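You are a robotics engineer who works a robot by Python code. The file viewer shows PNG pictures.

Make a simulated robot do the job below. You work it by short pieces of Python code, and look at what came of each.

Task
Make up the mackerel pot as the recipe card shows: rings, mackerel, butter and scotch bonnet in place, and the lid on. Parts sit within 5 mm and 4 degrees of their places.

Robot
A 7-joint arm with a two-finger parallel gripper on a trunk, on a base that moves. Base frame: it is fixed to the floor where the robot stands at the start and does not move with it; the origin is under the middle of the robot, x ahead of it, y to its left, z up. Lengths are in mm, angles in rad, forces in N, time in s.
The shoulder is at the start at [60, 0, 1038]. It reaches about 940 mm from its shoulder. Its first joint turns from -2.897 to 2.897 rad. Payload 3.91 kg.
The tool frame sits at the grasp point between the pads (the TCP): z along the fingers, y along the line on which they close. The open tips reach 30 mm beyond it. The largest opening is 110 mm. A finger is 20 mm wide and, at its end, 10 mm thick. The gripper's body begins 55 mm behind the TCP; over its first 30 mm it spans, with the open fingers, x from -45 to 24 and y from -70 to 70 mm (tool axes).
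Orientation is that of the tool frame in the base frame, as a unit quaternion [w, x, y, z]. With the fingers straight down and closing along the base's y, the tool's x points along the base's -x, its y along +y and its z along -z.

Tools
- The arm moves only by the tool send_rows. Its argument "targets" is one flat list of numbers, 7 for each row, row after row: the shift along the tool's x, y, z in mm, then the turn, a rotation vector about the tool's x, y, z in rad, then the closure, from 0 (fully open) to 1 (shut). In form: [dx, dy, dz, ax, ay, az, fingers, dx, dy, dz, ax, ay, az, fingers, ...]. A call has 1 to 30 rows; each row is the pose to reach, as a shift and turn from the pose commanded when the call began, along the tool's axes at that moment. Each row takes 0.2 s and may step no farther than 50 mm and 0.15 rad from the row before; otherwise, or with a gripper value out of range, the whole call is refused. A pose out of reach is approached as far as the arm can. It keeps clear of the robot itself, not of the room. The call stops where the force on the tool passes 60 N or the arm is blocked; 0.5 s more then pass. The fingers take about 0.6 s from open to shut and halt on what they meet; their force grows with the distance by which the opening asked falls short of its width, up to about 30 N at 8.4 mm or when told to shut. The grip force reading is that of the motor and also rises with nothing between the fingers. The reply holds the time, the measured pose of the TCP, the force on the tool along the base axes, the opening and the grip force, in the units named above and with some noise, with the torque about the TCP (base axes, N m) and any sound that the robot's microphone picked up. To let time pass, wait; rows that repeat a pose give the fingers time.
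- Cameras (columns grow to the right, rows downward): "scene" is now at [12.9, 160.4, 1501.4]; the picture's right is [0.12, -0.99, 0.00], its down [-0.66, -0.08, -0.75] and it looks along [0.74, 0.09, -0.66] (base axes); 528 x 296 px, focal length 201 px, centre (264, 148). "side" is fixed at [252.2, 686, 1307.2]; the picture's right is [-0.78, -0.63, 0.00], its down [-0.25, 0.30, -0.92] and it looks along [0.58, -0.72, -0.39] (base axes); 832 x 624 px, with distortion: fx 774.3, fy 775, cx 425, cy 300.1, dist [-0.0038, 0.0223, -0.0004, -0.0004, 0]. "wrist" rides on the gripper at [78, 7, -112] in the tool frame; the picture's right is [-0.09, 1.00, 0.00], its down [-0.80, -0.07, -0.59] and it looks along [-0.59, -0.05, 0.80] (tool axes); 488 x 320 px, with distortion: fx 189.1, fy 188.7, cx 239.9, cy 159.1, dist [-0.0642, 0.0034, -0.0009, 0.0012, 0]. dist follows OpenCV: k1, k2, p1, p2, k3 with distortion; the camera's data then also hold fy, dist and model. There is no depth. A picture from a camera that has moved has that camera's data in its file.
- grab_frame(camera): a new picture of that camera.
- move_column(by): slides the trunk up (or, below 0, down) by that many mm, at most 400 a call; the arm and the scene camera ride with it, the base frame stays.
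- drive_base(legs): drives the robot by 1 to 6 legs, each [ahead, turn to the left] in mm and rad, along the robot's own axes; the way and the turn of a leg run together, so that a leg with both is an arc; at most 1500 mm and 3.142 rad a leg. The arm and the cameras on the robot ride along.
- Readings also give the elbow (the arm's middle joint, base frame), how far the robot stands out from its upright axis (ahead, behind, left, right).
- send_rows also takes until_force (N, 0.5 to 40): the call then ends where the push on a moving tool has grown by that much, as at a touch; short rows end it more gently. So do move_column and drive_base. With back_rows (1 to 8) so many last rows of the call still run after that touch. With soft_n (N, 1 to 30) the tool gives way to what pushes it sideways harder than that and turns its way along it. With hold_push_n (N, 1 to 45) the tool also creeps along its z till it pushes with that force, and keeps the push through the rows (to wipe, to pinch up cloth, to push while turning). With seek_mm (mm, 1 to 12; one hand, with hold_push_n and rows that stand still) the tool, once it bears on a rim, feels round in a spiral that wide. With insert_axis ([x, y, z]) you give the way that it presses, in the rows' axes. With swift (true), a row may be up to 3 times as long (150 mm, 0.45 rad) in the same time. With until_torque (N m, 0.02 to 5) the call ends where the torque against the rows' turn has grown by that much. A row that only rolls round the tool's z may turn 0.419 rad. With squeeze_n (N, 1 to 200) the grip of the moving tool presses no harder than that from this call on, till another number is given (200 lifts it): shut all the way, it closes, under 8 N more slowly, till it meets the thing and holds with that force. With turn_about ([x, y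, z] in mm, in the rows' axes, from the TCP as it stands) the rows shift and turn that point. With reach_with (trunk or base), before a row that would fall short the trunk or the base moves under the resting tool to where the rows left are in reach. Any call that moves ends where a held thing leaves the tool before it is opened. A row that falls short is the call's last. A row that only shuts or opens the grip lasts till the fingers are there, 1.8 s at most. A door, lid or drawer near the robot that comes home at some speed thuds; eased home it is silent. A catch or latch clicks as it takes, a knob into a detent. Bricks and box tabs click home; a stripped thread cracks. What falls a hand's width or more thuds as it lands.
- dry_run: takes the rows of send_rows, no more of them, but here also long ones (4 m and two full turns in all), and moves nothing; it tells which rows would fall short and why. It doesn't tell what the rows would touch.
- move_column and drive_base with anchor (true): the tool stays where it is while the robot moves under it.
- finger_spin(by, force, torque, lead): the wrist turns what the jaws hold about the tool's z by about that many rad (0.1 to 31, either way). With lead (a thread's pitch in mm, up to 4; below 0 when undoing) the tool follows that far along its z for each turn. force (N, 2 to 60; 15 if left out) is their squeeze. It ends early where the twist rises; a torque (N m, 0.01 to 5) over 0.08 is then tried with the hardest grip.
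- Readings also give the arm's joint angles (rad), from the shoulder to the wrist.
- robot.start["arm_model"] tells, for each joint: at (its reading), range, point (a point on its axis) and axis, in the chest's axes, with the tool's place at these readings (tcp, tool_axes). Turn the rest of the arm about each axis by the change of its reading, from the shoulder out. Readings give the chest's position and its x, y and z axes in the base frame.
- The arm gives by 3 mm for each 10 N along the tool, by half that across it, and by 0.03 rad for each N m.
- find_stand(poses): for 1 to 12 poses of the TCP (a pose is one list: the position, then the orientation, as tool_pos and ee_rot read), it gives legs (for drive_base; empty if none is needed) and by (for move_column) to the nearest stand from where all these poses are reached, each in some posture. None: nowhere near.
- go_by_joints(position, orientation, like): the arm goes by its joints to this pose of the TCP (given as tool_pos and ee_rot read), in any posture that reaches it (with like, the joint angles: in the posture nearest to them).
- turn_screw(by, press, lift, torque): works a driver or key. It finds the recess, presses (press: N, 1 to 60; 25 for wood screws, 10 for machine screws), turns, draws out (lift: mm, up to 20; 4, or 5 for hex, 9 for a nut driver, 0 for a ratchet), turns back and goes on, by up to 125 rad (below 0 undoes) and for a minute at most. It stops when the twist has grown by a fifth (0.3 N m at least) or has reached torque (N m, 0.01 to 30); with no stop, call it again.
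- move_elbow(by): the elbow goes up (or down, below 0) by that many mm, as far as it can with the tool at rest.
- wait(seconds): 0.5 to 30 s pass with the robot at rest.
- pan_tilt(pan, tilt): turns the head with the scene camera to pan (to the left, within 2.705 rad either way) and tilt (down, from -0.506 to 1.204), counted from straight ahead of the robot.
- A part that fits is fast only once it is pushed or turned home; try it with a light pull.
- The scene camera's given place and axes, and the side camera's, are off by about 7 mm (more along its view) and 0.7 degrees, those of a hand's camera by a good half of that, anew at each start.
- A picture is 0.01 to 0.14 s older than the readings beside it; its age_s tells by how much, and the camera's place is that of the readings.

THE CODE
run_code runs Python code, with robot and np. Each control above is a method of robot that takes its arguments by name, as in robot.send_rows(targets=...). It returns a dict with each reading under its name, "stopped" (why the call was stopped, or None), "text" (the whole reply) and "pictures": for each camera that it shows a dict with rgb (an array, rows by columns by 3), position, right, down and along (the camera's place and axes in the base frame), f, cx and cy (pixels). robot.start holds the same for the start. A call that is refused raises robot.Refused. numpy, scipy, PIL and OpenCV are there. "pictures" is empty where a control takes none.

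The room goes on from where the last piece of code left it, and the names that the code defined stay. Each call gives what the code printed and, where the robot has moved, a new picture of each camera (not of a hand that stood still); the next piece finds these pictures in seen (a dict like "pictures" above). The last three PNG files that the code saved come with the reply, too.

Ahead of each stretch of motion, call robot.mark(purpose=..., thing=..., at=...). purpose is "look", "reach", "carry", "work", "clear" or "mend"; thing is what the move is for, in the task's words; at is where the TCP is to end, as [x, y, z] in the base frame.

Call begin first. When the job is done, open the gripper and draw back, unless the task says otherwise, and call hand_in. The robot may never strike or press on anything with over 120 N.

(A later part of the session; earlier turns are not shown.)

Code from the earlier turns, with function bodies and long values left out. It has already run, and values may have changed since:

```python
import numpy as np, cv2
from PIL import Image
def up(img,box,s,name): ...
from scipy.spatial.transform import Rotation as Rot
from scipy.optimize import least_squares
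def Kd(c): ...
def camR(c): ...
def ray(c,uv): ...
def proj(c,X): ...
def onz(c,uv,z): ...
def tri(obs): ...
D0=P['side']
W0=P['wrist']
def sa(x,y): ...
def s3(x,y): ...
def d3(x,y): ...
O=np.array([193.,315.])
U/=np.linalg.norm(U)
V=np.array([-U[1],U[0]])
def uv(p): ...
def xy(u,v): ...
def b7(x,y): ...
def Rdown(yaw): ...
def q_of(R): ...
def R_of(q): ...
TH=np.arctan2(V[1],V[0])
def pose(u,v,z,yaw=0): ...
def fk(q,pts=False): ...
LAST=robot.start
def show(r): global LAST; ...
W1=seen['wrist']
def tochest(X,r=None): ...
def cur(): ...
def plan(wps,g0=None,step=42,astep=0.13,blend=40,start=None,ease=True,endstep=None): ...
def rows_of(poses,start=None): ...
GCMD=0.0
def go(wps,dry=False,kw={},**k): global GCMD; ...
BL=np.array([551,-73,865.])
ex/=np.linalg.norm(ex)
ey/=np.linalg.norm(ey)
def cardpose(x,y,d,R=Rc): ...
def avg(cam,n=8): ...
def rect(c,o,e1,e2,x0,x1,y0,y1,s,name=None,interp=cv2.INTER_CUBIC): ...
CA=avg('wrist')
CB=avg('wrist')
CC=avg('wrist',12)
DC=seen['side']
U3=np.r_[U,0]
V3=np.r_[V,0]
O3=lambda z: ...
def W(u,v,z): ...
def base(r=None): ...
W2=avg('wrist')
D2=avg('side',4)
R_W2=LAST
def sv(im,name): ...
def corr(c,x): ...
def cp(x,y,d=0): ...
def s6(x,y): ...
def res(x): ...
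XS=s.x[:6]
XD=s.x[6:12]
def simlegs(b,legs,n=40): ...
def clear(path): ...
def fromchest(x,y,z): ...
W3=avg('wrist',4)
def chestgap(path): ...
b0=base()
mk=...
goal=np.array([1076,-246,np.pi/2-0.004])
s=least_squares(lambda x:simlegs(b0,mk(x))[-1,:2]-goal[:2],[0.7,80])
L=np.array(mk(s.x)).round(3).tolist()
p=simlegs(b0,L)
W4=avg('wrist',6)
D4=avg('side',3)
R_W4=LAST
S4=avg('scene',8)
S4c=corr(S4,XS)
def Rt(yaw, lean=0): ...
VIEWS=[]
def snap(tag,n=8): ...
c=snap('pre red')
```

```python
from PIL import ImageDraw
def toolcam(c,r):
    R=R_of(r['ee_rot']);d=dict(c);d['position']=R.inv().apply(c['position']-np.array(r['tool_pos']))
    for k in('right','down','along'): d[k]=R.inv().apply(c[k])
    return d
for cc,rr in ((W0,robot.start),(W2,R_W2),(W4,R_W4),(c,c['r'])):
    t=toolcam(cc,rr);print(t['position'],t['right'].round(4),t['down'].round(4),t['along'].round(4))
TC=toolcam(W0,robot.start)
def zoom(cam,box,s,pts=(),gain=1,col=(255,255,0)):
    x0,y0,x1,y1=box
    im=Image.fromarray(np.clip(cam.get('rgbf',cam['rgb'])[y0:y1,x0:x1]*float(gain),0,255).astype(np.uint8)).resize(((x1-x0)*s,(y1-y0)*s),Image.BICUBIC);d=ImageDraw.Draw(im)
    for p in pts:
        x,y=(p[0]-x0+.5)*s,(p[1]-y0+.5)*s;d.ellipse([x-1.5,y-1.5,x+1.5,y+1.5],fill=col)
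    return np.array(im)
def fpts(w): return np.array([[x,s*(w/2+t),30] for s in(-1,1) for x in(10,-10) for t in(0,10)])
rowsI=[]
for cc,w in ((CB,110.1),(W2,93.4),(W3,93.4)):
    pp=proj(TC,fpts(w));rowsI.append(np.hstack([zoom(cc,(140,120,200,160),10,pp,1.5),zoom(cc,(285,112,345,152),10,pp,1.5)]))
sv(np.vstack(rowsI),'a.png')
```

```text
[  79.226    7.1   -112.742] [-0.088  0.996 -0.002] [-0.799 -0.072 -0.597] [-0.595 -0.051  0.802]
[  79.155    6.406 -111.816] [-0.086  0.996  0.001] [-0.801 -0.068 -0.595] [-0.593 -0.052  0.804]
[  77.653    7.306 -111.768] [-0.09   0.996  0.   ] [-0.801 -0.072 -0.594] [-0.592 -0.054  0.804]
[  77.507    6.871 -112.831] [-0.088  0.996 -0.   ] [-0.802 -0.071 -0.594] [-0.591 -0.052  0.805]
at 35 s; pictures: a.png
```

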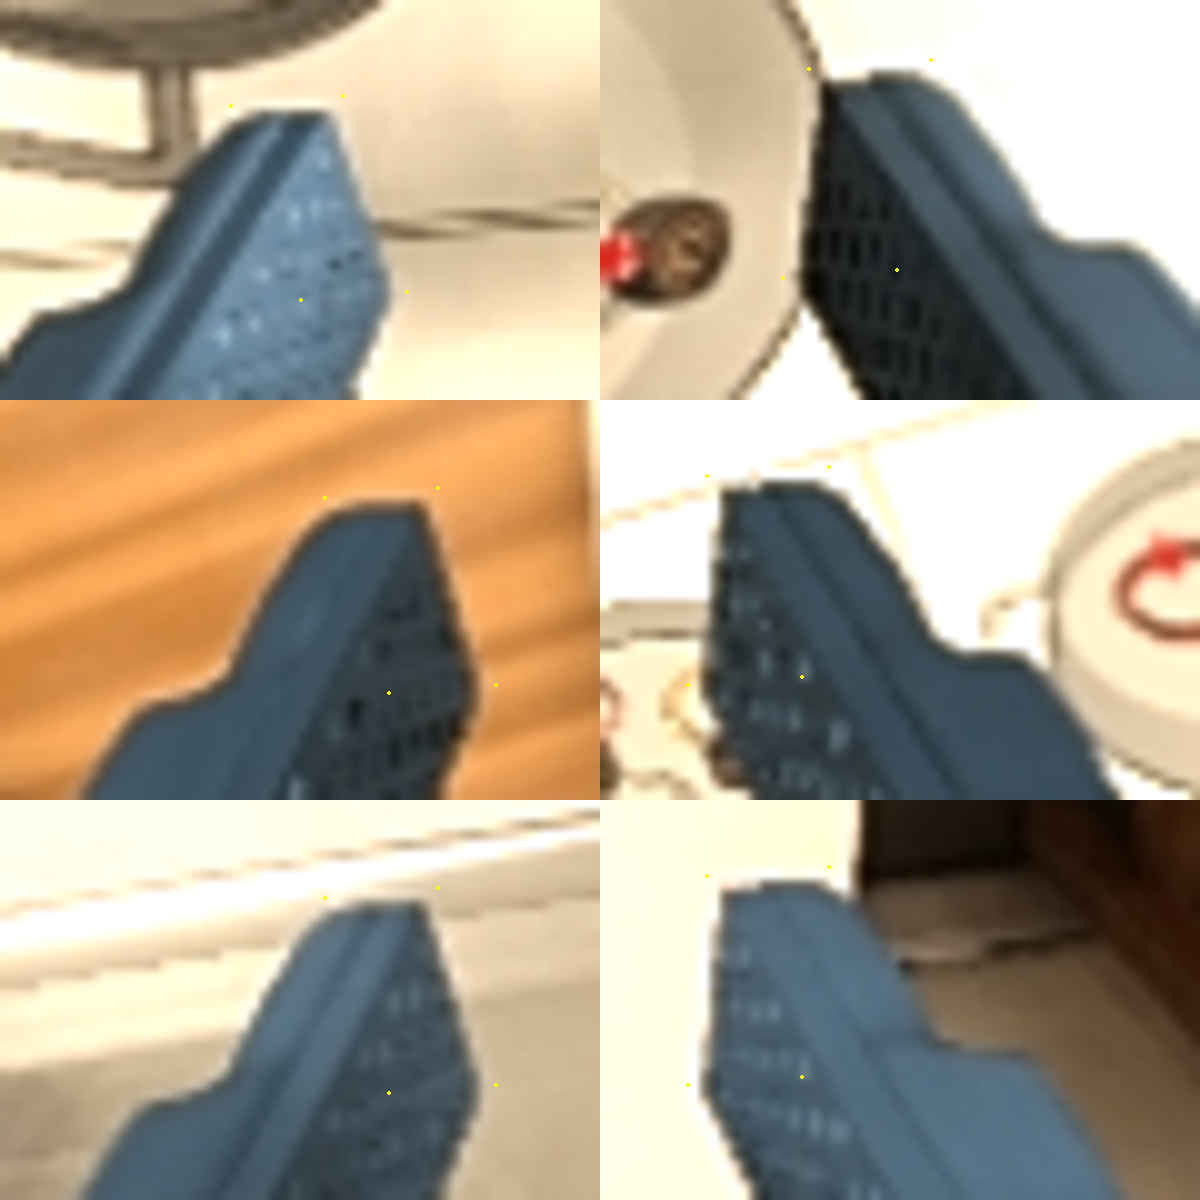

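```python
allT=[toolcam(cc,rr) for cc,rr in ((W0,robot.start),(W2,R_W2),(W4,R_W4),(c,c['r']))]
for k in('position','right','down','along'): TC[k]=np.mean([t[k] for t in allT],0)
print(TC['position'])
FO=[((10,-55.05,30),(172.5,130.7)),((-10,-55.05,30),(178.5,149.0)),((10,55.05,30),(306.7,119.7)),((-10,55.05,30),(304.6,140.0)),
((10,-46.7,30),(182.0,129.7)),((-10,-46.7,30),(187.5,149.0)),((10,46.7,30),(296.6,120.3)),((-10,46.7,30),(294.6,140.3))]
def fres(x,hw=10):
    return (proj(corr(TC,x),[(np.sign(f[0][0])*hw,f[0][1],f[0][2]) for f in FO])-np.array([f[1] for f in FO])).ravel()
s=least_squares(lambda x:np.r_[fres(x[:6],x[6])/0.4,x[:3]/0.005,x[3:6]/np.array([2.5,2.5,4]),(x[6]-10)/.5],np.r_[np.zeros(6),10]);XW=s.x[:6];print(s.x,fres(XW,s.x[6]))
def wc(c):
    """calibrated hand camera: average of the camera's own pose and the one from the tool reading"""
    d=dict(c)
    if 'r' in c:
        R=R_of(c['r']['ee_rot']);d['position']=(c['position']+R.apply(TC['position'])+c['r']['tool_pos'])/2
        for k in('right','down','along'): d[k]=(c[k]+R.apply(TC[k]))/2
    return corr(d,XW)
W4['r']=R_W4;W2['r']=R_W2
Ds=corr(c['side'],XD);p,R=cur()
pp=proj(Ds,R.apply(fpts(87.9))+p)
th=np.linspace(0,2*np.pi,24)
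ring=lambda u,v,z,rad:np.array([W(u+rad*np.cos(t),v+rad*np.sin(t),z) for t in th])
pp=np.vstack([pp,proj(Ds,ring(1446.5,412.5,868,34)),proj(Ds,ring(1446.5,412.5,858,34))])
sv(zoom(Ds,(305,130,420,225),11,pp,1.3),'a.png')
sv(np.vstack([rect(wc(k),O3(868),U3,V3,1220,1580,310,570,2.5) for k in (c,W4)]),'b.png')
```

```text
[  78.385    6.921 -112.289]
[ 0.001  0.     0.001  0.414 -1.153  3.107  9.412] [-0.168 -0.131  0.051  0.368  0.225 -0.085 -0.221 -0.168  0.046  0.007  0.176 -0.347 -0.122  0.09   0.024  0.246]
at 35 s; pictures: a.png, b.png
```

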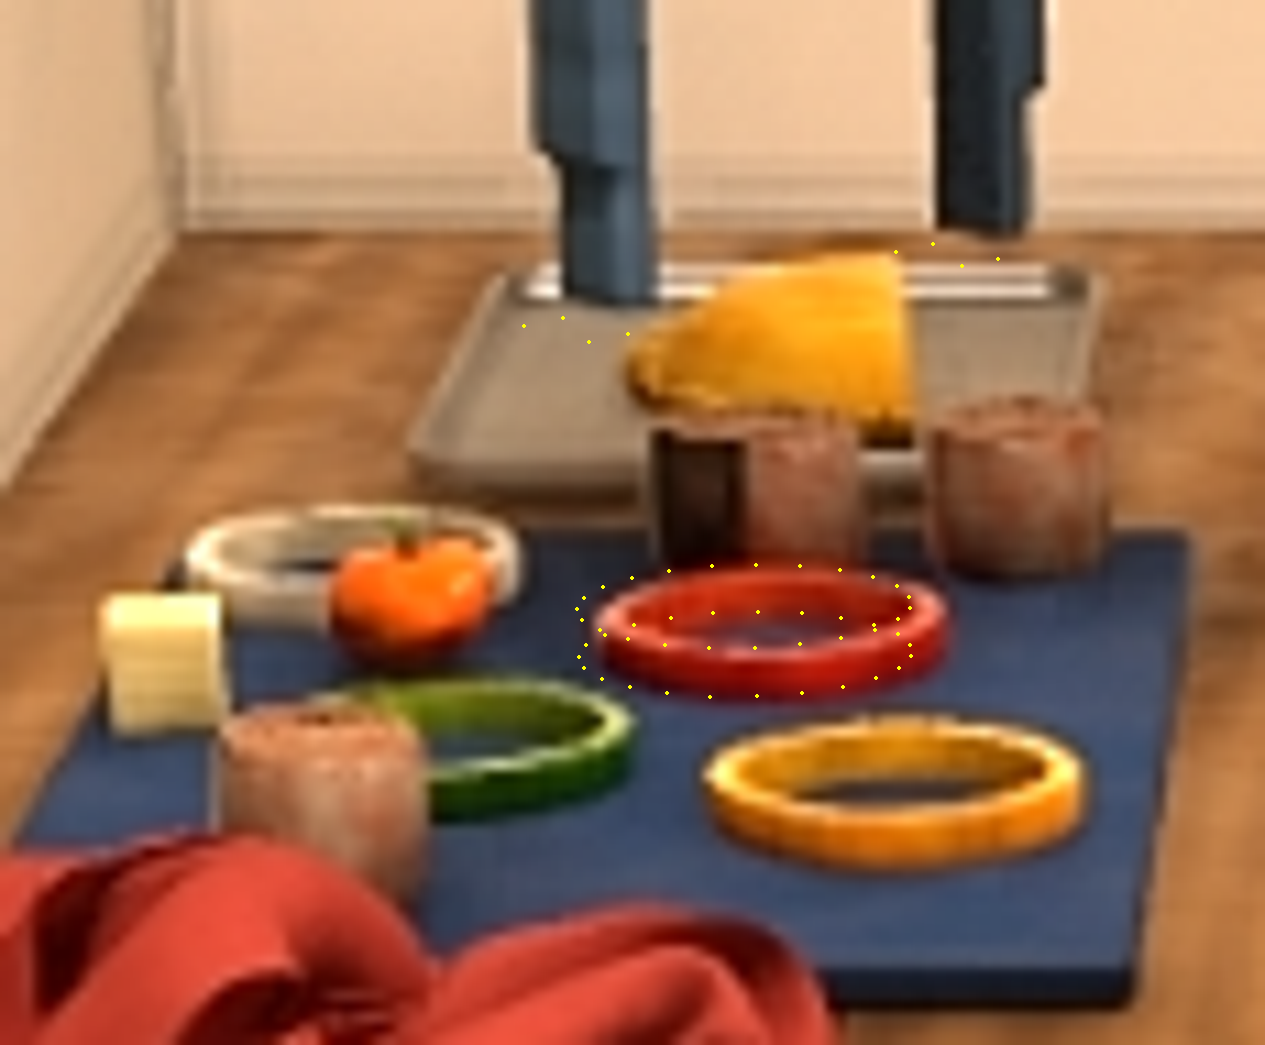

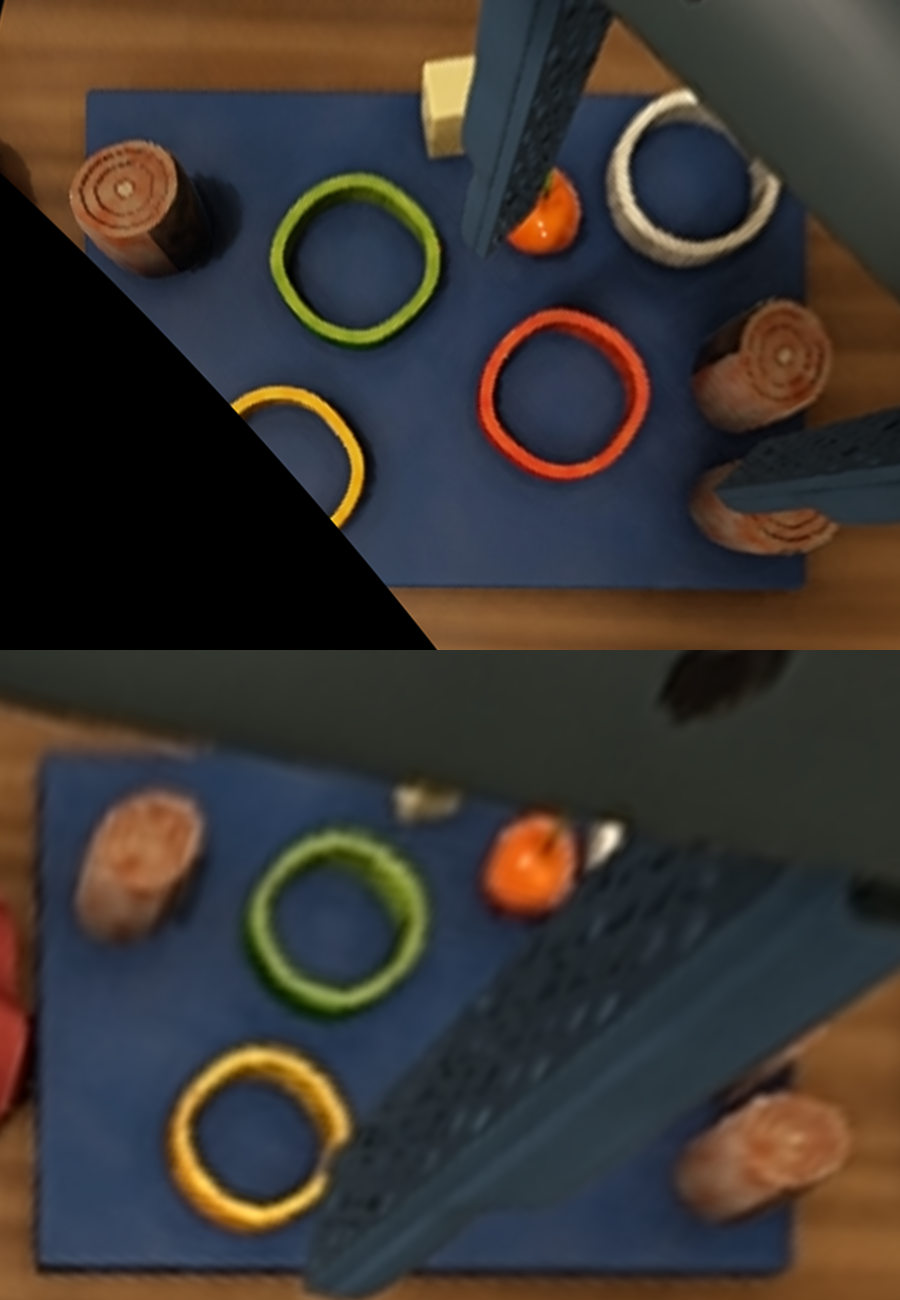

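```python
def toolpose_from_cam(cam):
    Rw=camR(cam)@camR(TC).T;return cam['position']-Rw@TC['position'],Rot.from_matrix(Rw)
SV=[(DC,CC,110.1),(D2,W2,93.4),(D4,W4,93.4),(c['side'],c,87.9)]
tiles=[];BOX=[]
for d,w,wd in SV:
    p,R=toolpose_from_cam(w);pp=proj(corr(d,XD),R.apply(fpts(wd))+p)
    row=[]
    for k in (0,1):
        m=pp[4*k:4*k+4].mean(0).astype(int);box=(m[0]-15,m[1]-18,m[0]+15,m[1]+12);BOX.append(box)
        row.append(zoom(d,box,11,pp[4*k:4*k+4],1.5))
    tiles.append(np.vstack(row))
sv(np.hstack(tiles),'a.png');print(BOX)
```

```text
[(np.int64(574), np.int64(219), np.int64(604), np.int64(249)), (np.int64(539), np.int64(155), np.int64(569), np.int64(185)), (np.int64(622), np.int64(83), np.int64(652), np.int64(113)), (np.int64(617), np.int64(94), np.int64(647), np.int64(124)), (np.int64(449), np.int64(58), np.int64(479), np.int64(88)), (np.int64(439), np.int64(65), np.int64(469), np.int64(95)), (np.int64(375), np.int64(134), np.int64(405), np.int64(164)), (np.int64(341), np.int64(141), np.int64(371), np.int64(171))]
at 35 s; pictures: a.png
```

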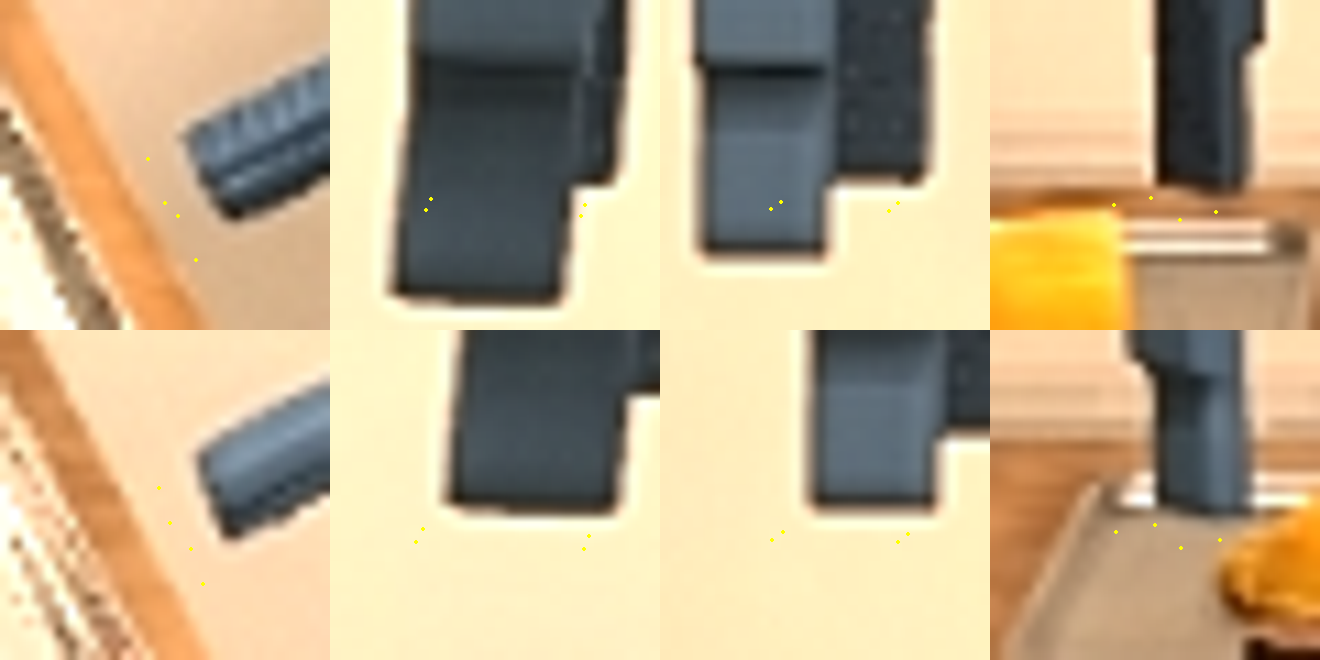

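```python
OFF=[(37,-36),(36,-38),(33,-30),(31,-32),(30,-29),(35,-30),(36,-27),(35,-27)]
TIP=[]
for i,(d,w,wd) in enumerate(SV):
    p,R=toolpose_from_cam(w);Pw=R.apply(fpts(wd))+p;pp=proj(corr(d,XD),Pw)
    for k in(0,1): TIP.append((Pw[4*k:4*k+4].mean(0),pp[4*k:4*k+4].mean(0)+np.array(OFF[2*i+k])/11))
# card features by template matching in rectified pictures
cams=dict(CA=CA,CB=CB,CC=CC,W2=W2,W1=W1,W4=W4,c=c)
sc=2.5;G={k:cv2.cvtColor(rect(cams[k],BL,ex,ey,0,480,-60,300,sc),cv2.COLOR_RGB2GRAY) for k in('CA','CB','CC','W2','W1')}
feat=[(45,105),(123,102),(105,70),(87,50),(147,60),(190,40),(213,42),(232,25),(205,15),(275,42),(300,108),(340,108),(390,108),(362,45),(343,33),(382,33),(362,16),(310,45),(172,168),(199,160),(192,184),(147,235),(175,238),(120,262),(160,262),(298,160),(292,185),(365,168),(383,160),(130,160),(122,235)]
def vis(k,X):
    q=proj(cams[k],X)
    ok=(q[:,0]>4)&(q[:,0]<483)&(q[:,1]>4)&(q[:,1]<315)
    mask=np.zeros((320,488),np.uint8)
    cv2.fillPoly(mask,[np.array([(160,126),(190,126),(192,160),(182,184),(305,176),(292,145),(293,115),(318,115),(350,140),(395,185),(400,220),(450,300),(450,320),(40,320),(85,215),(100,190)])],1)
    return ok.all() and not mask[q[:,1].astype(int),q[:,0].astype(int)].any()
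OB=[]
for i,(x,y) in enumerate(feat):
    cs=np.array([cp(x+a,y+b) for a in(-12,0,12) for b in(-12,0,12)])
    ks=[k for k in G if vis(k,cs)]
    if len(ks)<2: continue
    ref=ks[0];px,py=int(x*sc),int((300-y)*sc);h=28
    blur=lambda im:cv2.GaussianBlur(im,(0,0),2.5)
    T=blur(G[ref])[py-h:py+h,px-h:px+h]
    for k in ks:
        m=cv2.matchTemplate(blur(G[k])[py-h-20:py+h+20,px-h-20:px+h+20],T,cv2.TM_CCOEFF_NORMED);_,v,_,(a,b)=cv2.minMaxLoc(m)
        if v<0.8 or min(a,b)==0 or max(a,b)==40: continue
        da=.5*(m[b,a-1]-m[b,a+1])/(m[b,a-1]-2*m[b,a]+m[b,a+1]);db=.5*(m[b-1,a]-m[b+1,a])/(m[b-1,a]-2*m[b,a]+m[b+1,a])
        OB.append((k,'f%d'%i,proj(cams[k],cp(x+(a+da-20)/sc,y-(b+db-20)/sc))[0],0.3))
print(len(OB),{k:sum(o[0]==k for o in OB) for k in G})
def rp(cam,x,y,z=868,u0=1220,v1=570,s=2.5): return proj(wc(cam),W(u0+x/s,v1-y/s,z))[0]
OB+=[('c','bFL',rp(c,87,89),.4),('W4','bFL',rp(W4,42,755-650),.6),('c','bNR',rp(c,805,588),.4),('W4','bNR',rp(W4,791,1267-650),.6),
('c','gtop',rp(c,356,258),.3),('W4','gtop',rp(W4,340,918-650),.4),('c','m3top',rp(c,125,189),.3),('W4','m3top',rp(W4,152,838-650),.6),
('c','ytop',rp(c,280,468),.5),('W4','ytop',rp(W4,260,1133-650),.4),('W4','bNL',rp(W4,41,1266-650),.6)]
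def sz(x,y): return np.array([305+x/11-.5,130+y/11-.5])
OB+=[('side','bNR',sz(1193,537),.5),('side','bNL',sz(1131,968),.4),('side','gtop',sz(458,728),.7),('side','m3top',sz(322,722),.5),('side','ytop',sz(895,768),.4),('side','rtop',sz(772,613),.4),('c','rtop',rp(c,564,393),.3)]
for n,(x,y),q in(('cBL',(29.5,-19.5),d3(1226,895)),('cTL',(29,278),d3(872,247))):
    OB+=[('W2',n,proj(W2,cp(x,y))[0],.7),('side',n,np.array(q),1.)]
OB+=[('CC','cTR',proj(CC,cp(290+622/4,280-21/4))[0],.5),('side','cTR',np.array(d3(844,57)),.8)]
cams['side']=D0
def BA(OB,cams,XW0,XD0):
    cnt={}
    for o in OB: cnt[o[1]]=cnt.get(o[1],0)+1
    OB=[o for o in OB if cnt[o[1]]>1];names=sorted({o[1] for o in OB});wk=[k for k in cams if k!='side']
    X0=np.array([tri([(corr(cams[o[0]],XD0 if o[0]=='side' else XW0),o[2]) for o in OB if o[1]==n])[0] for n in names])
    idx={k:[(names.index(o[1]),o[2],o[3]) for o in OB if o[0]==k] for k in cams}
    def res(x):
        xw,xd,hw=x[:6],x[6:12],x[12];nv=x[13:13+6*len(wk)].reshape(-1,6);X=x[13+6*len(wk):].reshape(-1,3);r=[]
        for k in cams:
            if not idx[k]: continue
            cm=corr(D0,xd) if k=='side' else corr(cams[k],xw+nv[wk.index(k)])
            r.append(((proj(cm,X[[a[0] for a in idx[k]]])-np.array([a[1] for a in idx[k]]))/np.array([a[2] for a in idx[k]])[:,None]).ravel())
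        r.append(((proj(corr(D0,xd),[t[0] for t in TIP])-np.array([t[1] for t in TIP]))/.6).ravel())
        r+=[fres(xw,hw)/.4,[(hw-10)/.5],xw[:3]/.005,xw[3:]/np.array([2.5,2.5,4]),xd[:3]/.009,xd[3:]/np.array([5,5,7]),(nv/np.array([.0015]*3+[.5]*3)).ravel()]
        return np.concatenate(r)
    s=least_squares(res,np.r_[XW0,XD0,9.5,np.zeros(6*len(wk)),X0.ravel()],x_scale='jac',loss='soft_l1',f_scale=2)
    print('cost',s.cost,len(s.fun),'XW',s.x[:3]*1000,s.x[3:6],'XD',s.x[6:9]*1000,s.x[9:13]);print(dict(zip(wk,(s.x[13:13+6*len(wk)].reshape(-1,6)*[1000,1000,1000,1,1,1]).round(1).tolist())))
    return s,dict(zip(names,s.x[13+6*len(wk):].reshape(-1,3)))
s,PT2=BA(OB,cams,XW,XD)
for n in PT2:
    if n[0]!='f': print(n,uv(PT2[n]),PT2[n][2].round(1))
```

```text
54 {'CA': 9, 'CB': 7, 'CC': 8, 'W2': 23, 'W1': 7}
cost 16.202709321402683 243 XW [-6.216  0.853  1.498] [ 0.209 -2.178  2.511] XD [-1.093 -3.016  9.062] [ 2.662  3.916 -1.325  9.464]
{'CA': [0.3, 0.2, 0.3, 0.1, -0.2, -0.0], 'CB': [-0.7, -0.7, -0.6, -0.4, 0.6, -0.1], 'CC': [0.6, -0.2, -0.4, -0.2, -0.3, -0.2], 'W2': [-2.0, -0.6, 0.7, -0.2, 0.7, 0.1], 'W1': [-0.0, 1.1, -0.1, 0.1, -0.0, -0.1], 'W4': [-0.2, -1.1, 0.1, -0.2, 0.0, -0.1], 'c': [0.6, 0.0, -0.0, -0.0, -0.2, -0.2]}
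bFL [1242.954  551.601] 848.8
bNL [1242.13   334.595] 846.9
bNR [1558.659  332.748] 847.8
cBL [554.824  34.73 ] 843.6
cTL [563.212 183.689] 1103.5
cTR [981.811 157.5  ] 1102.9
gtop [1361.876  471.234] 860.5
m3top [1278.175  484.443] 883.3
rtop [1448.573  415.329] 859.9
ytop [1330.184  383.772] 859.9
at 35 s; pictures: none, as the robot has not moved
```

```python
XW=s.x[:6].copy();XD=s.x[6:12].copy()
def edgepts(cam,cu,cv,z,score,r0,r1,sign,n=90,occl=True):
    """radial search for the strongest edge of score (sign +1: rises outward)"""
    out=[];im=score(cam.get('rgbf',cam['rgb']).astype(np.float32)).astype(np.float32)
    rs=np.arange(r0,r1,0.2)
    from scipy.ndimage import map_coordinates,gaussian_filter1d
    for t in np.linspace(0,2*np.pi,n,endpoint=False):
        Pw=np.c_[O+np.outer(cu+rs*np.cos(t),U)+np.outer(cv+rs*np.sin(t),V),np.full(len(rs),z)]
        q=proj(cam,Pw)
        if q.min()<1 or q[:,0].max()>im.shape[1]-2 or q[:,1].max()>im.shape[0]-2: continue
        if occl and 'mask' in cam and cam['mask'][q[:,1].astype(int),q[:,0].astype(int)].any(): continue
        pr=map_coordinates(im,[q[:,1],q[:,0]],order=1);g=gaussian_filter1d(pr,3,order=1)*sign;i=g.argmax()
        if 2<i<len(rs)-3: out.append((*q[i],g[i]))
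    out=np.array(out);return out[out[:,2]>0.35*np.median(out[:,2]),:2]
def handmask(cam,w):
    m=np.zeros((320,488),np.uint8);t=corr(TC,XW)
    for sg in(-1,1):
        for zs,th_ in(((30,5),10.5),((8,-55),15)):
            q=proj(t,[[x,sg*(w/2+k),z] for x in(10.5,-10.5) for k in(-.3,th_) for z in zs]);cv2.fillConvexPoly(m,cv2.convexHull(q.round().astype(np.int32)),1)
    cv2.fillPoly(m,[np.array([(95,192),(385,176),(400,222),(450,300),(450,320),(40,320),(85,215)])],1)
    return cv2.dilate(m,np.ones((3,3),np.uint8))
def ringfit(cam,cu,cv,zt,score,h=10.5,R=35,lobes=True,fix=None,rr=(9,9)):
    po=edgepts(cam,cu,cv,zt-h/2,score,R-4,R+rr[1],-1);pi_=edgepts(cam,cu,cv,zt-h/2,score,R-5-rr[0],R-2,1)
    def f(x,q,z,t):
        d=uv(onz(cam,q,z))-x[:2];a=np.arctan2(d[:,1],d[:,0]);return np.hypot(*d.T)-(x[2]-t+x[3]*np.cos(4*a)+x[4]*np.sin(4*a))
    def res(x):
        r=np.r_[np.minimum(f(x,po,zt,0),f(x,po,zt-h,0)),np.maximum(f(x,pi_,zt,x[5]),f(x,pi_,zt-h,x[5]))]
        if not lobes: r=np.r_[r,x[3:5]*20]
        return r
    s=least_squares(res,[cu,cv,R,0,0,5],loss='soft_l1',f_scale=.3);x=s.x
    print('centre',x[:2],'R %.2f lobe %.2f at %.1f deg wall %.2f  rms %.2f n %d'%(x[2],np.hypot(x[3],x[4]),np.degrees(np.arctan2(x[4],x[3]))/4,x[5],np.median(abs(s.fun))*1.48,len(s.fun)))
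    return x,np.vstack([po,pi_])
def wcm(c):
    d=wc(c);d['mask']=handmask(d,c['r']['gripper_width']);return d
cc=wcm(c)
red=lambda im:np.clip((im[...,0]-im[...,2])/(im.sum(-1)+20),-1,0.25)*100
redl=lambda im:im[...,0]-im[...,2]
for sc_ in(red,redl):
    xr,pts=ringfit(cc,1448.5,415.3,860,sc_)
xg,_=ringfit(cc,1362,471,860,lambda im:(im[...,1]-im[...,2])/(im.sum(-1)+20)*100)
sv(zoom(cc,(200,70,285,150),10,pts),'a.png')
# the same fit on the card's top view
def cardfit(x,y,score,R):
    im=rect(CC,BL,ex,ey,295,435,-10,120,9);sc=score(im);from scipy.ndimage import map_coordinates
    out=[]
    for t in np.linspace(0,2*np.pi,90,endpoint=False):
        rs=np.arange(R-30,R+30,.5);pr=map_coordinates(sc,[y-rs*np.sin(t),x+rs*np.cos(t)],order=1);w=np.clip(pr-(pr.max()+np.median(pr))/2,0,None);out.append((t,(w*rs).sum()/w.sum()))
    t,r=np.array(out).T;A=np.c_[np.ones(90),np.cos(t),np.sin(t),np.cos(4*t),np.sin(4*t)];k=np.linalg.lstsq(A,r,rcond=None)[0]
    print('card',x+k[1],y-k[2],'Rmid',k[0],'lobe',np.hypot(k[3],k[4]),np.degrees(np.arctan2(k[4],k[3]))/4)
cardfit(439,794,lambda im:im[...,0]-im[...,2],115);cardfit(784,795,lambda im:im[...,0]-im[...,1],115);cardfit(611,496,lambda im:im.sum(-1),115)
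```

```text
centre [1449.181  415.328] R 35.96 lobe 0.68 at 8.4 deg wall 7.69  rms 0.38 n 180
centre [1449.007  415.2  ] R 34.37 lobe 0.67 at 11.4 deg wall 4.53  rms 0.36 n 180
centre [1361.553  472.662] R 34.92 lobe 0.74 at 1.7 deg wall 5.65  rms 0.59 n 177
card 438.5467307650907 795.6906791792551 Rmid 111.91511044596635 lobe 2.2803910589229037 0.03257347355055031
card 782.9262414442569 794.8485409273148 Rmid 111.31339114434509 lobe 2.279574446345791 -0.3290052655925201
card 609.0762948926325 496.43366438843196 Rmid 111.77840116747684 lobe 0.5145229967461185 -31.802668117837193
at 35 s; pictures: a.png
```

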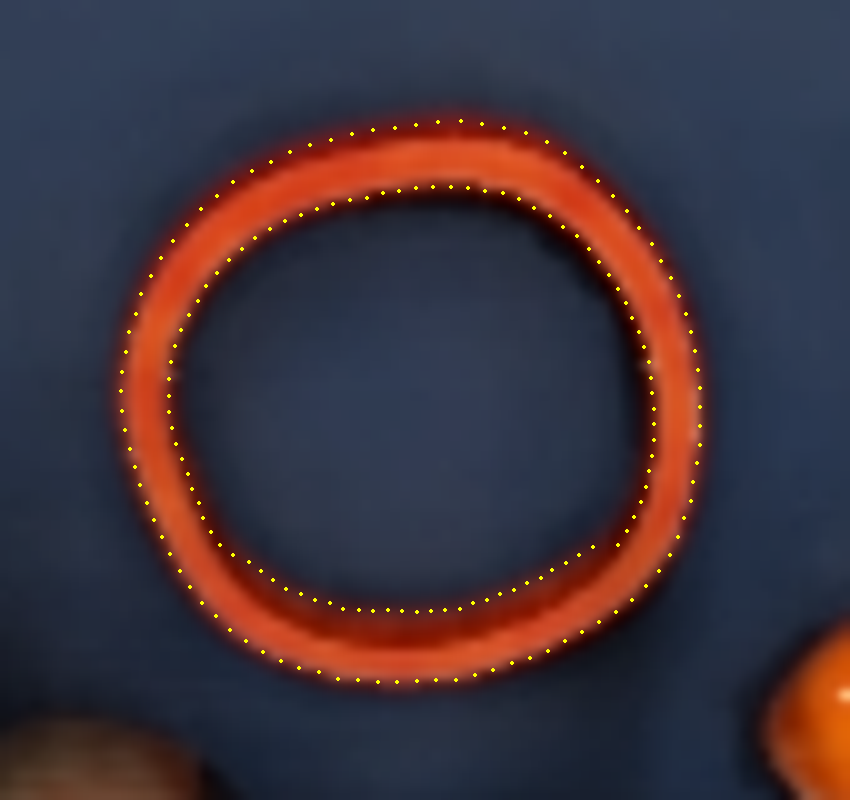

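```python
def gw(w): return 1-w/110.
def est():
    """tool pose: mean of the reading and of the hand camera's own pose"""
    p,R=cur();w=LAST['pictures'].get('wrist') if LAST.get('pictures') else None
    if w is None: w=robot.grab_frame(camera='wrist')['pictures']['wrist']
    p2,R2=toolpose_from_cam(w);return (p+p2)/2,Rot.concatenate([R,R2]).mean()
def ang(R=None):
    R=R or cur()[1];y=R.apply([0,1,0]);z=R.apply([0,0,1])
    yaw=np.degrees(np.arctan2(-(y@V3),-(y@U3)));e=(Rt(yaw).inv()*R).as_rotvec()
    return dict(yaw=round(yaw,2),lean=round(-np.degrees(e[1]),2),roll=round(np.degrees(e[0]),2))
print(ang())
r=go([(W(1449,415.3,925),Rt(-35),gw(84)),(W(1449,415.3,883.5),Rt(-35),gw(84))],blend=20,step=30)
c=snap('at red');print(ang());cc=wcm(c)
xr,pts=ringfit(cc,1449,415.3,860,redl)
Ds=corr(c['side'],XD);p,R=cur()
sv(zoom(Ds,(335,150,420,215),12,proj(Ds,R.apply(fpts(84))+p),1.3),'a.png')
```

```text
{'yaw': np.float64(-45.23), 'lean': np.float64(0.11), 'roll': np.float64(-0.12)}
t 36.6 stopped None | tcp [1413.5 -568.9  884.7] uv [1448.791  414.614] | F [-0.7, -0.3, -0.5] w 84.3 gf 0.1
   base uv [1068.368 -247.32 ] head rel u 1.5735 chest [664.0, -680.3, 1158.0] [1073.786 -243.817] out [715.0, 257.0, 258.0, 438.0] q [0.391, 1.382, -0.552, 0.693, 0.59, 1.176, -0.148] elbow [1078.8, -556.1, 1199.1] snd []
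{'yaw': np.float64(-34.91), 'lean': np.float64(-0.35), 'roll': np.float64(0.1)}
centre [1447.803  414.649] R 34.29 lobe 0.63 at 10.3 deg wall 4.43  rms 0.34 n 162
at 37 s; pictures: scene, wrist, side, a.png
```

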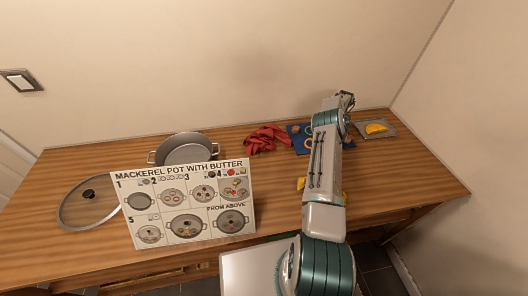

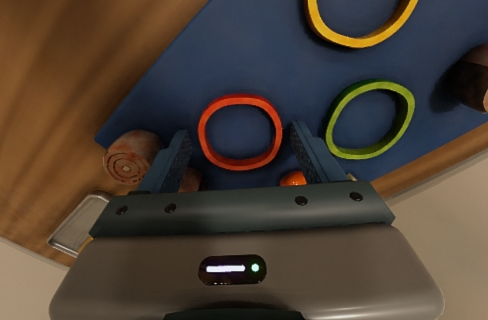

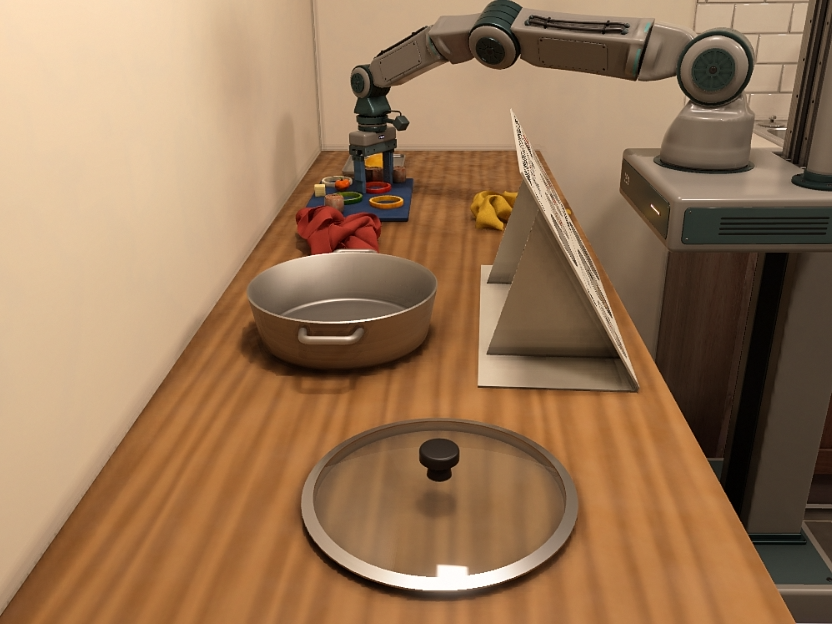

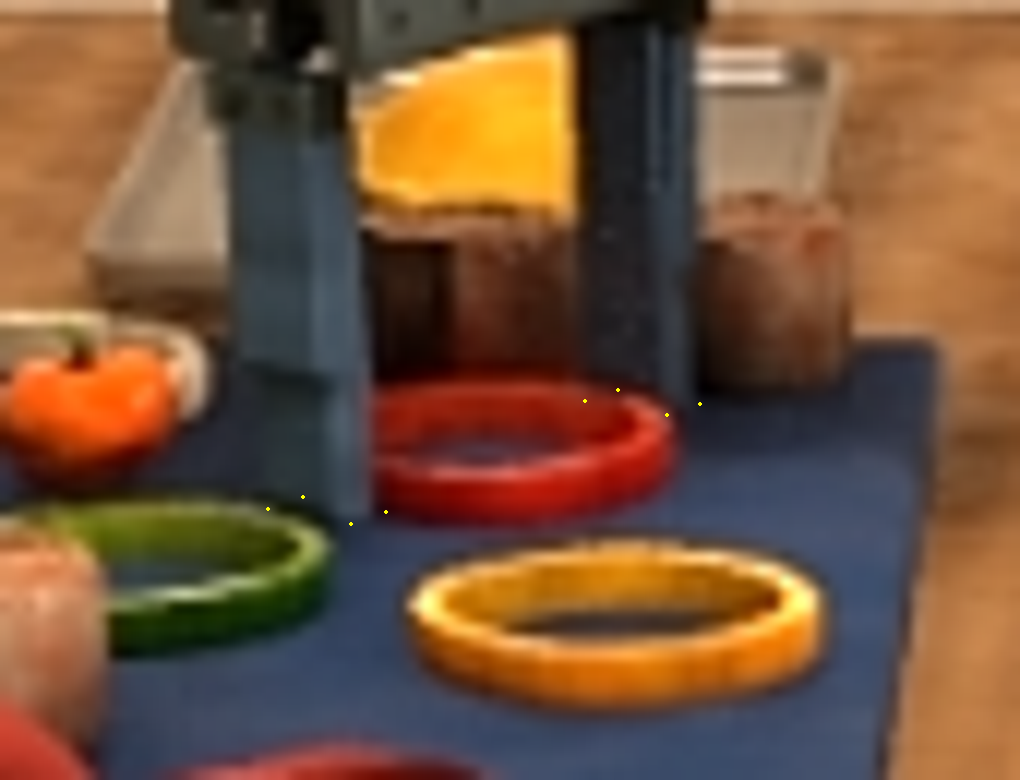

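```python
def close(n=7,d=(0,0,0)):
    global GCMD
    R=cur()[1];dd=[float(x) for x in R.inv().apply(np.array(d,float))]
    rows=([*dd,0,0,0,GCMD] if np.any(d) else [])+[*dd,0,0,0,1.0]
    r=show(robot.send_rows(targets=rows,squeeze_n=n));GCMD=1.0;return r
r=close(7,(0,0,-2))
c=snap('held red');cc=wcm(c)
xr,pts=ringfit(cc,1448,415,859.5,redl);print(est()[0],uv(est()[0]),ang(est()[1]))
```

```text
t 38.5 stopped None | tcp [1413.  -569.3  883.5] uv [1448.797  413.973] | F [-0.1, 0.4, 0.2] w 66.8 gf 6.7
   base uv [1068.368 -247.32 ] head rel u 1.5735 chest [663.8, -680.3, 1158.0] [1073.662 -243.975] out [714.0, 257.0, 258.0, 438.0] q [0.389, 1.379, -0.548, 0.707, 0.592, 1.162, -0.155] elbow [1081.0, -557.9, 1198.2] snd []
centre [1449.246  415.657] R 34.23 lobe 0.45 at 11.1 deg wall 4.58  rms 0.24 n 137
[1413.744 -568.49   882.833] [1448.619  415.058] {'yaw': np.float64(-34.91), 'lean': np.float64(-0.07), 'roll': np.float64(-0.02)}
at 38 s; pictures: scene, wrist, side
```

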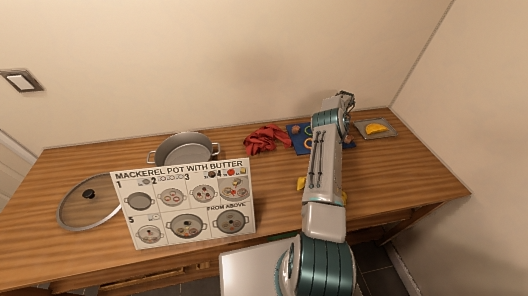

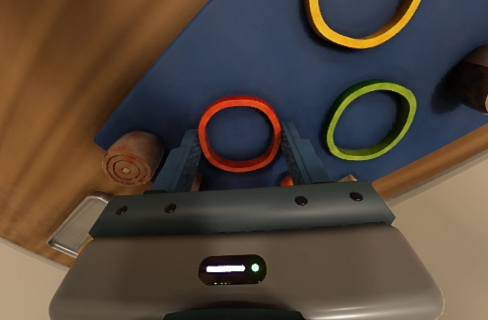

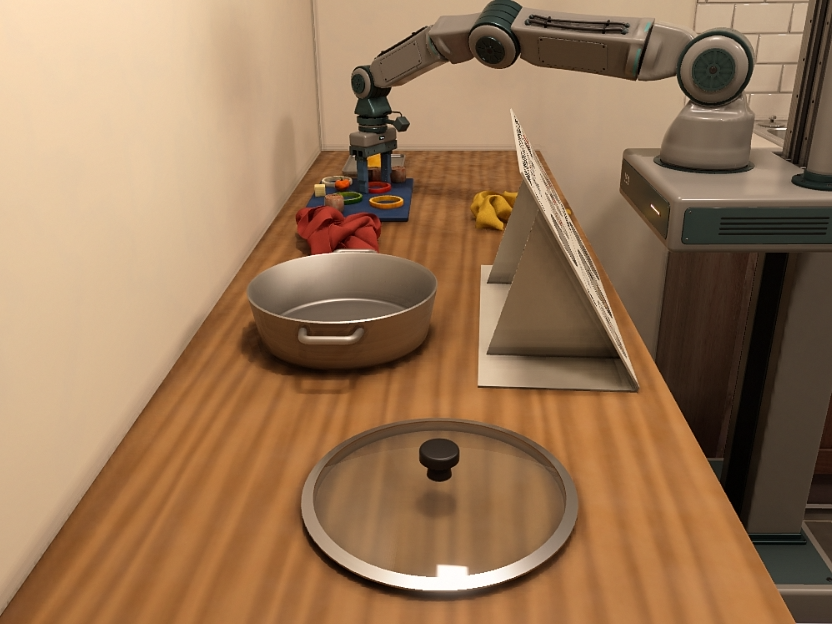

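```python
HELD_red=c
p0,R0=cur()
robot.mark(purpose='carry',thing='red ring',at=[float(x) for x in W(758,366,878)])
wps=[(W(1449,415,985),R0,1),(W(762,372,1000),Rt(45),1)]
go(wps,dry=True)
r=go(wps,blend=60)
c=snap('red over pot');cc=wcm(c)
sv(np.hstack([rect(k,O3(914),U3,V3,530,890,230,560,2) for k in (cc,wc(W4))]),'a.png')
Image.fromarray(c['rgb']).resize((488*3,320*3),Image.BICUBIC).save('b.png')
```

```text
21 rows: every row is in reach
t 43.2 stopped None | tcp [955.7 -54.6 999.2] uv [761.578 371.906] | F [-0.4, 0.7, -0.1] w 66.7 gf 6.0
   base uv [1068.368 -247.32 ] head rel u 1.5735 chest [663.9, -680.3, 1158.2] [1073.724 -243.896] out [675.0, 257.0, 366.0, 258.0] q [-0.674, 0.932, -0.304, 1.23, 0.283, 1.023, -0.44] elbow [793.6, -327.6, 1357.6] snd []
at 43 s; pictures: scene, wrist, side, a.png, b.png
```

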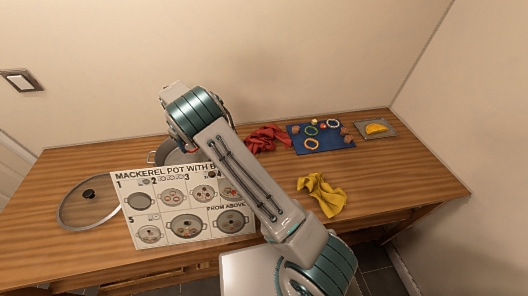

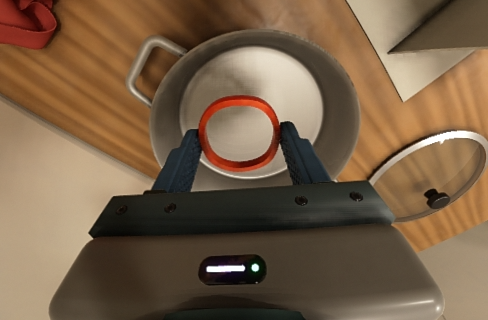

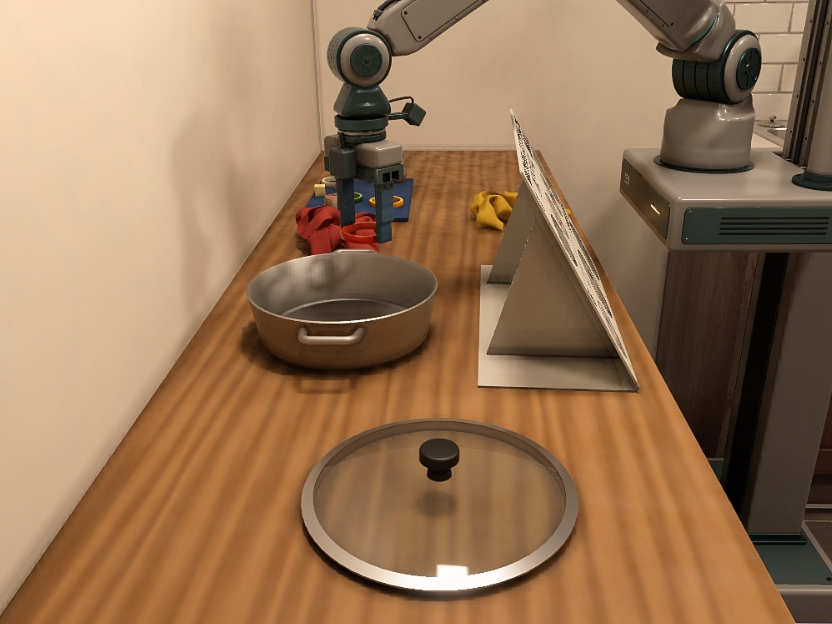

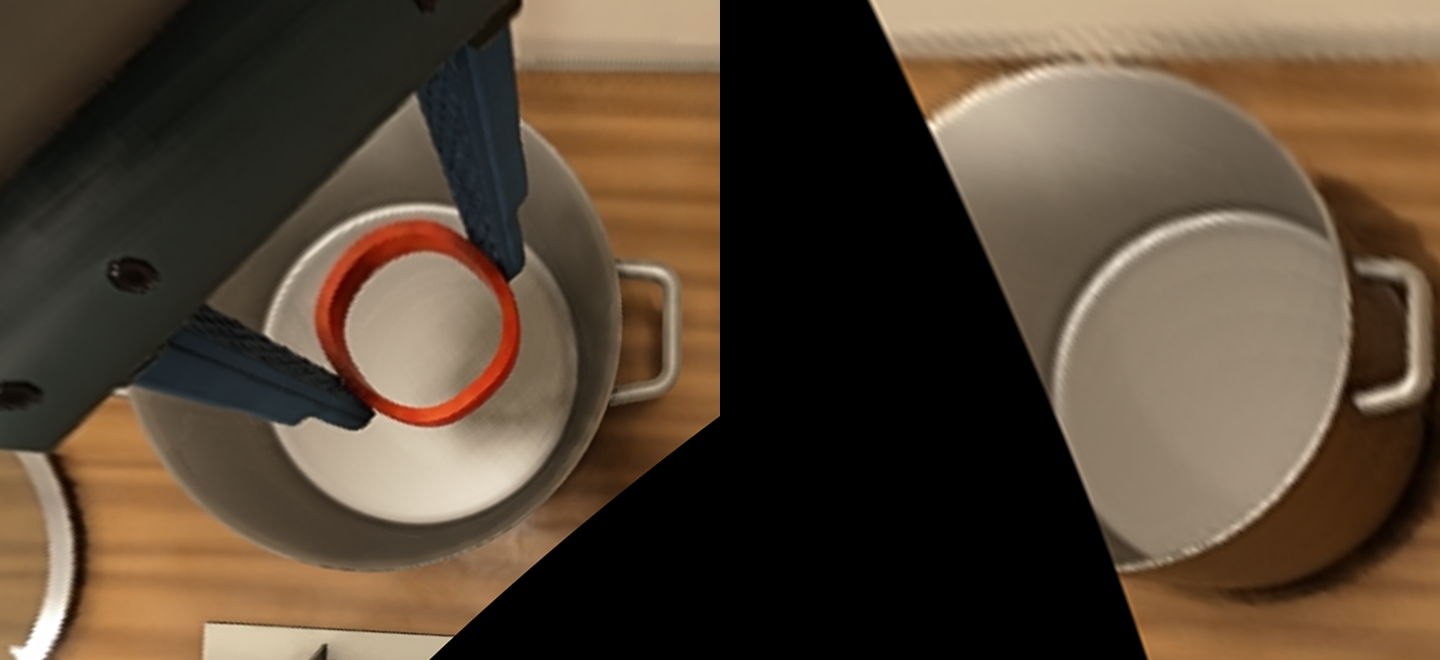

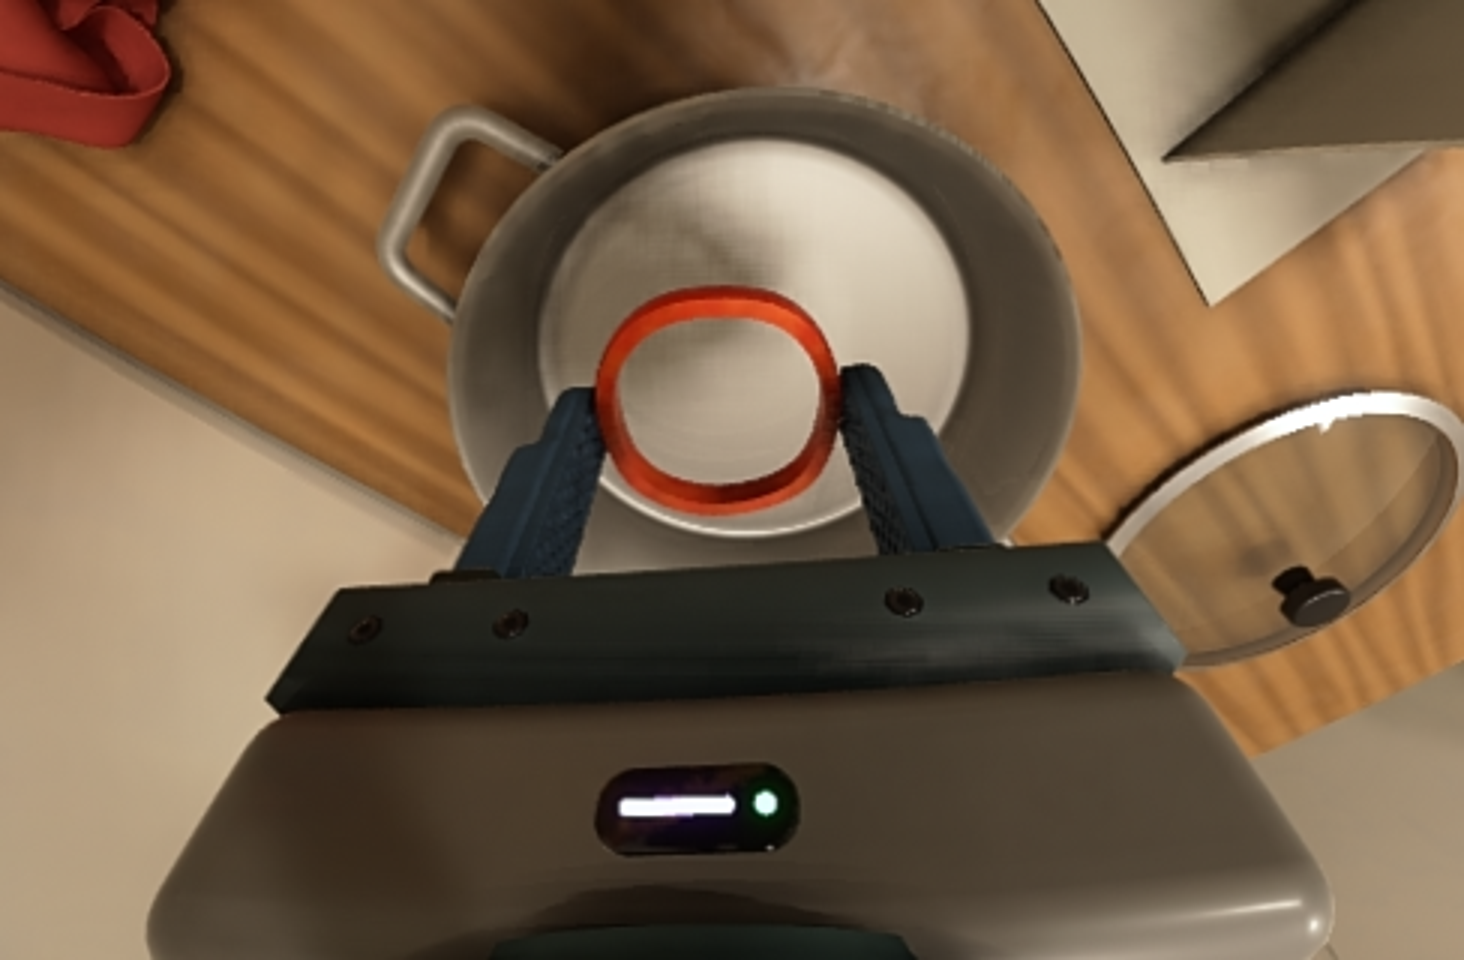

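```python
sat=lambda im:(im[...,0]-im[...,2])/(im.sum(-1)+10)*100
lum=lambda im:im.mean(-1)
def angsel(cam,q,z,cen,rng):
    d=uv(onz(cam,q,z))-cen;a=np.degrees(np.arctan2(d[:,1],d[:,0]))%360
    m=np.zeros(len(q),bool)
    for a0,a1 in rng: m|=((a-a0)%360)<((a1-a0)%360)
    return q[m]
cen=np.array([716,400]);W4c=wcm(W4);Dc=corr(D4,XD)
e1=angsel(cc,edgepts(cc,*cen,914,sat,116,134,1,n=180),914,cen,[(20,55),(200,335)])
e2=angsel(W4c,edgepts(W4c,*cen,914,sat,112,138,1,n=180),914,cen,[(20,70),(285,335)])
e3=angsel(Dc,edgepts(Dc,*cen,914,sat,108,142,1,n=180),914,cen,[(25,130),(235,330)])
EP=[(cc,e1),(W4c,e2),(Dc,e3)]
def rres(x,EP): return np.concatenate([np.hypot(*(uv(onz(k,e,x[3]))-x[:2]).T)-x[2] for k,e in EP])
s=least_squares(rres,[716,400,124,914],args=(EP,),loss='soft_l1',f_scale=.5);print(s.x,[(len(e),np.median(abs(rres(s.x,[(k,e)])))) for k,e in EP])
for k,e in EP:
    t=least_squares(lambda x:rres(np.r_[x,s.x[3]],[(k,e)]),s.x[:3],loss='soft_l1',f_scale=.5);print(t.x)
POT=s.x.copy()
# floor edge
ef=angsel(cc,edgepts(cc,*POT[:2],845,lum,96,116,-1,n=180),845,cen,[(0,40),(185,359)])
for z in(841,845,849):
    t=least_squares(lambda x:rres(np.r_[x,z],[(cc,ef)]),[716,400,105],loss='soft_l1',f_scale=.5);print(z,t.x)
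sv(zoom(cc,(110,15,375,200),5,np.vstack([e1,ef])),'a.png')
sv(zoom(Dc,(235,235,450,380),6,np.vstack([e3,proj(Dc,ring(*POT[:2],POT[3],POT[2]))])),'b.png')
```

```text
[716.082 402.465 128.455 914.755] [(78, np.float64(0.6372070787579602)), (50, np.float64(2.1104652514618536)), (99, np.float64(0.3403608580179025))]
[715.08  399.837 125.868]
[719.874 399.571 127.522]
[716.737 402.759 128.607]
841 [712.375 403.061 109.377]
845 [713.867 401.677 107.732]
849 [715.358 400.293 106.087]
at 43 s; pictures: a.png, b.png
```

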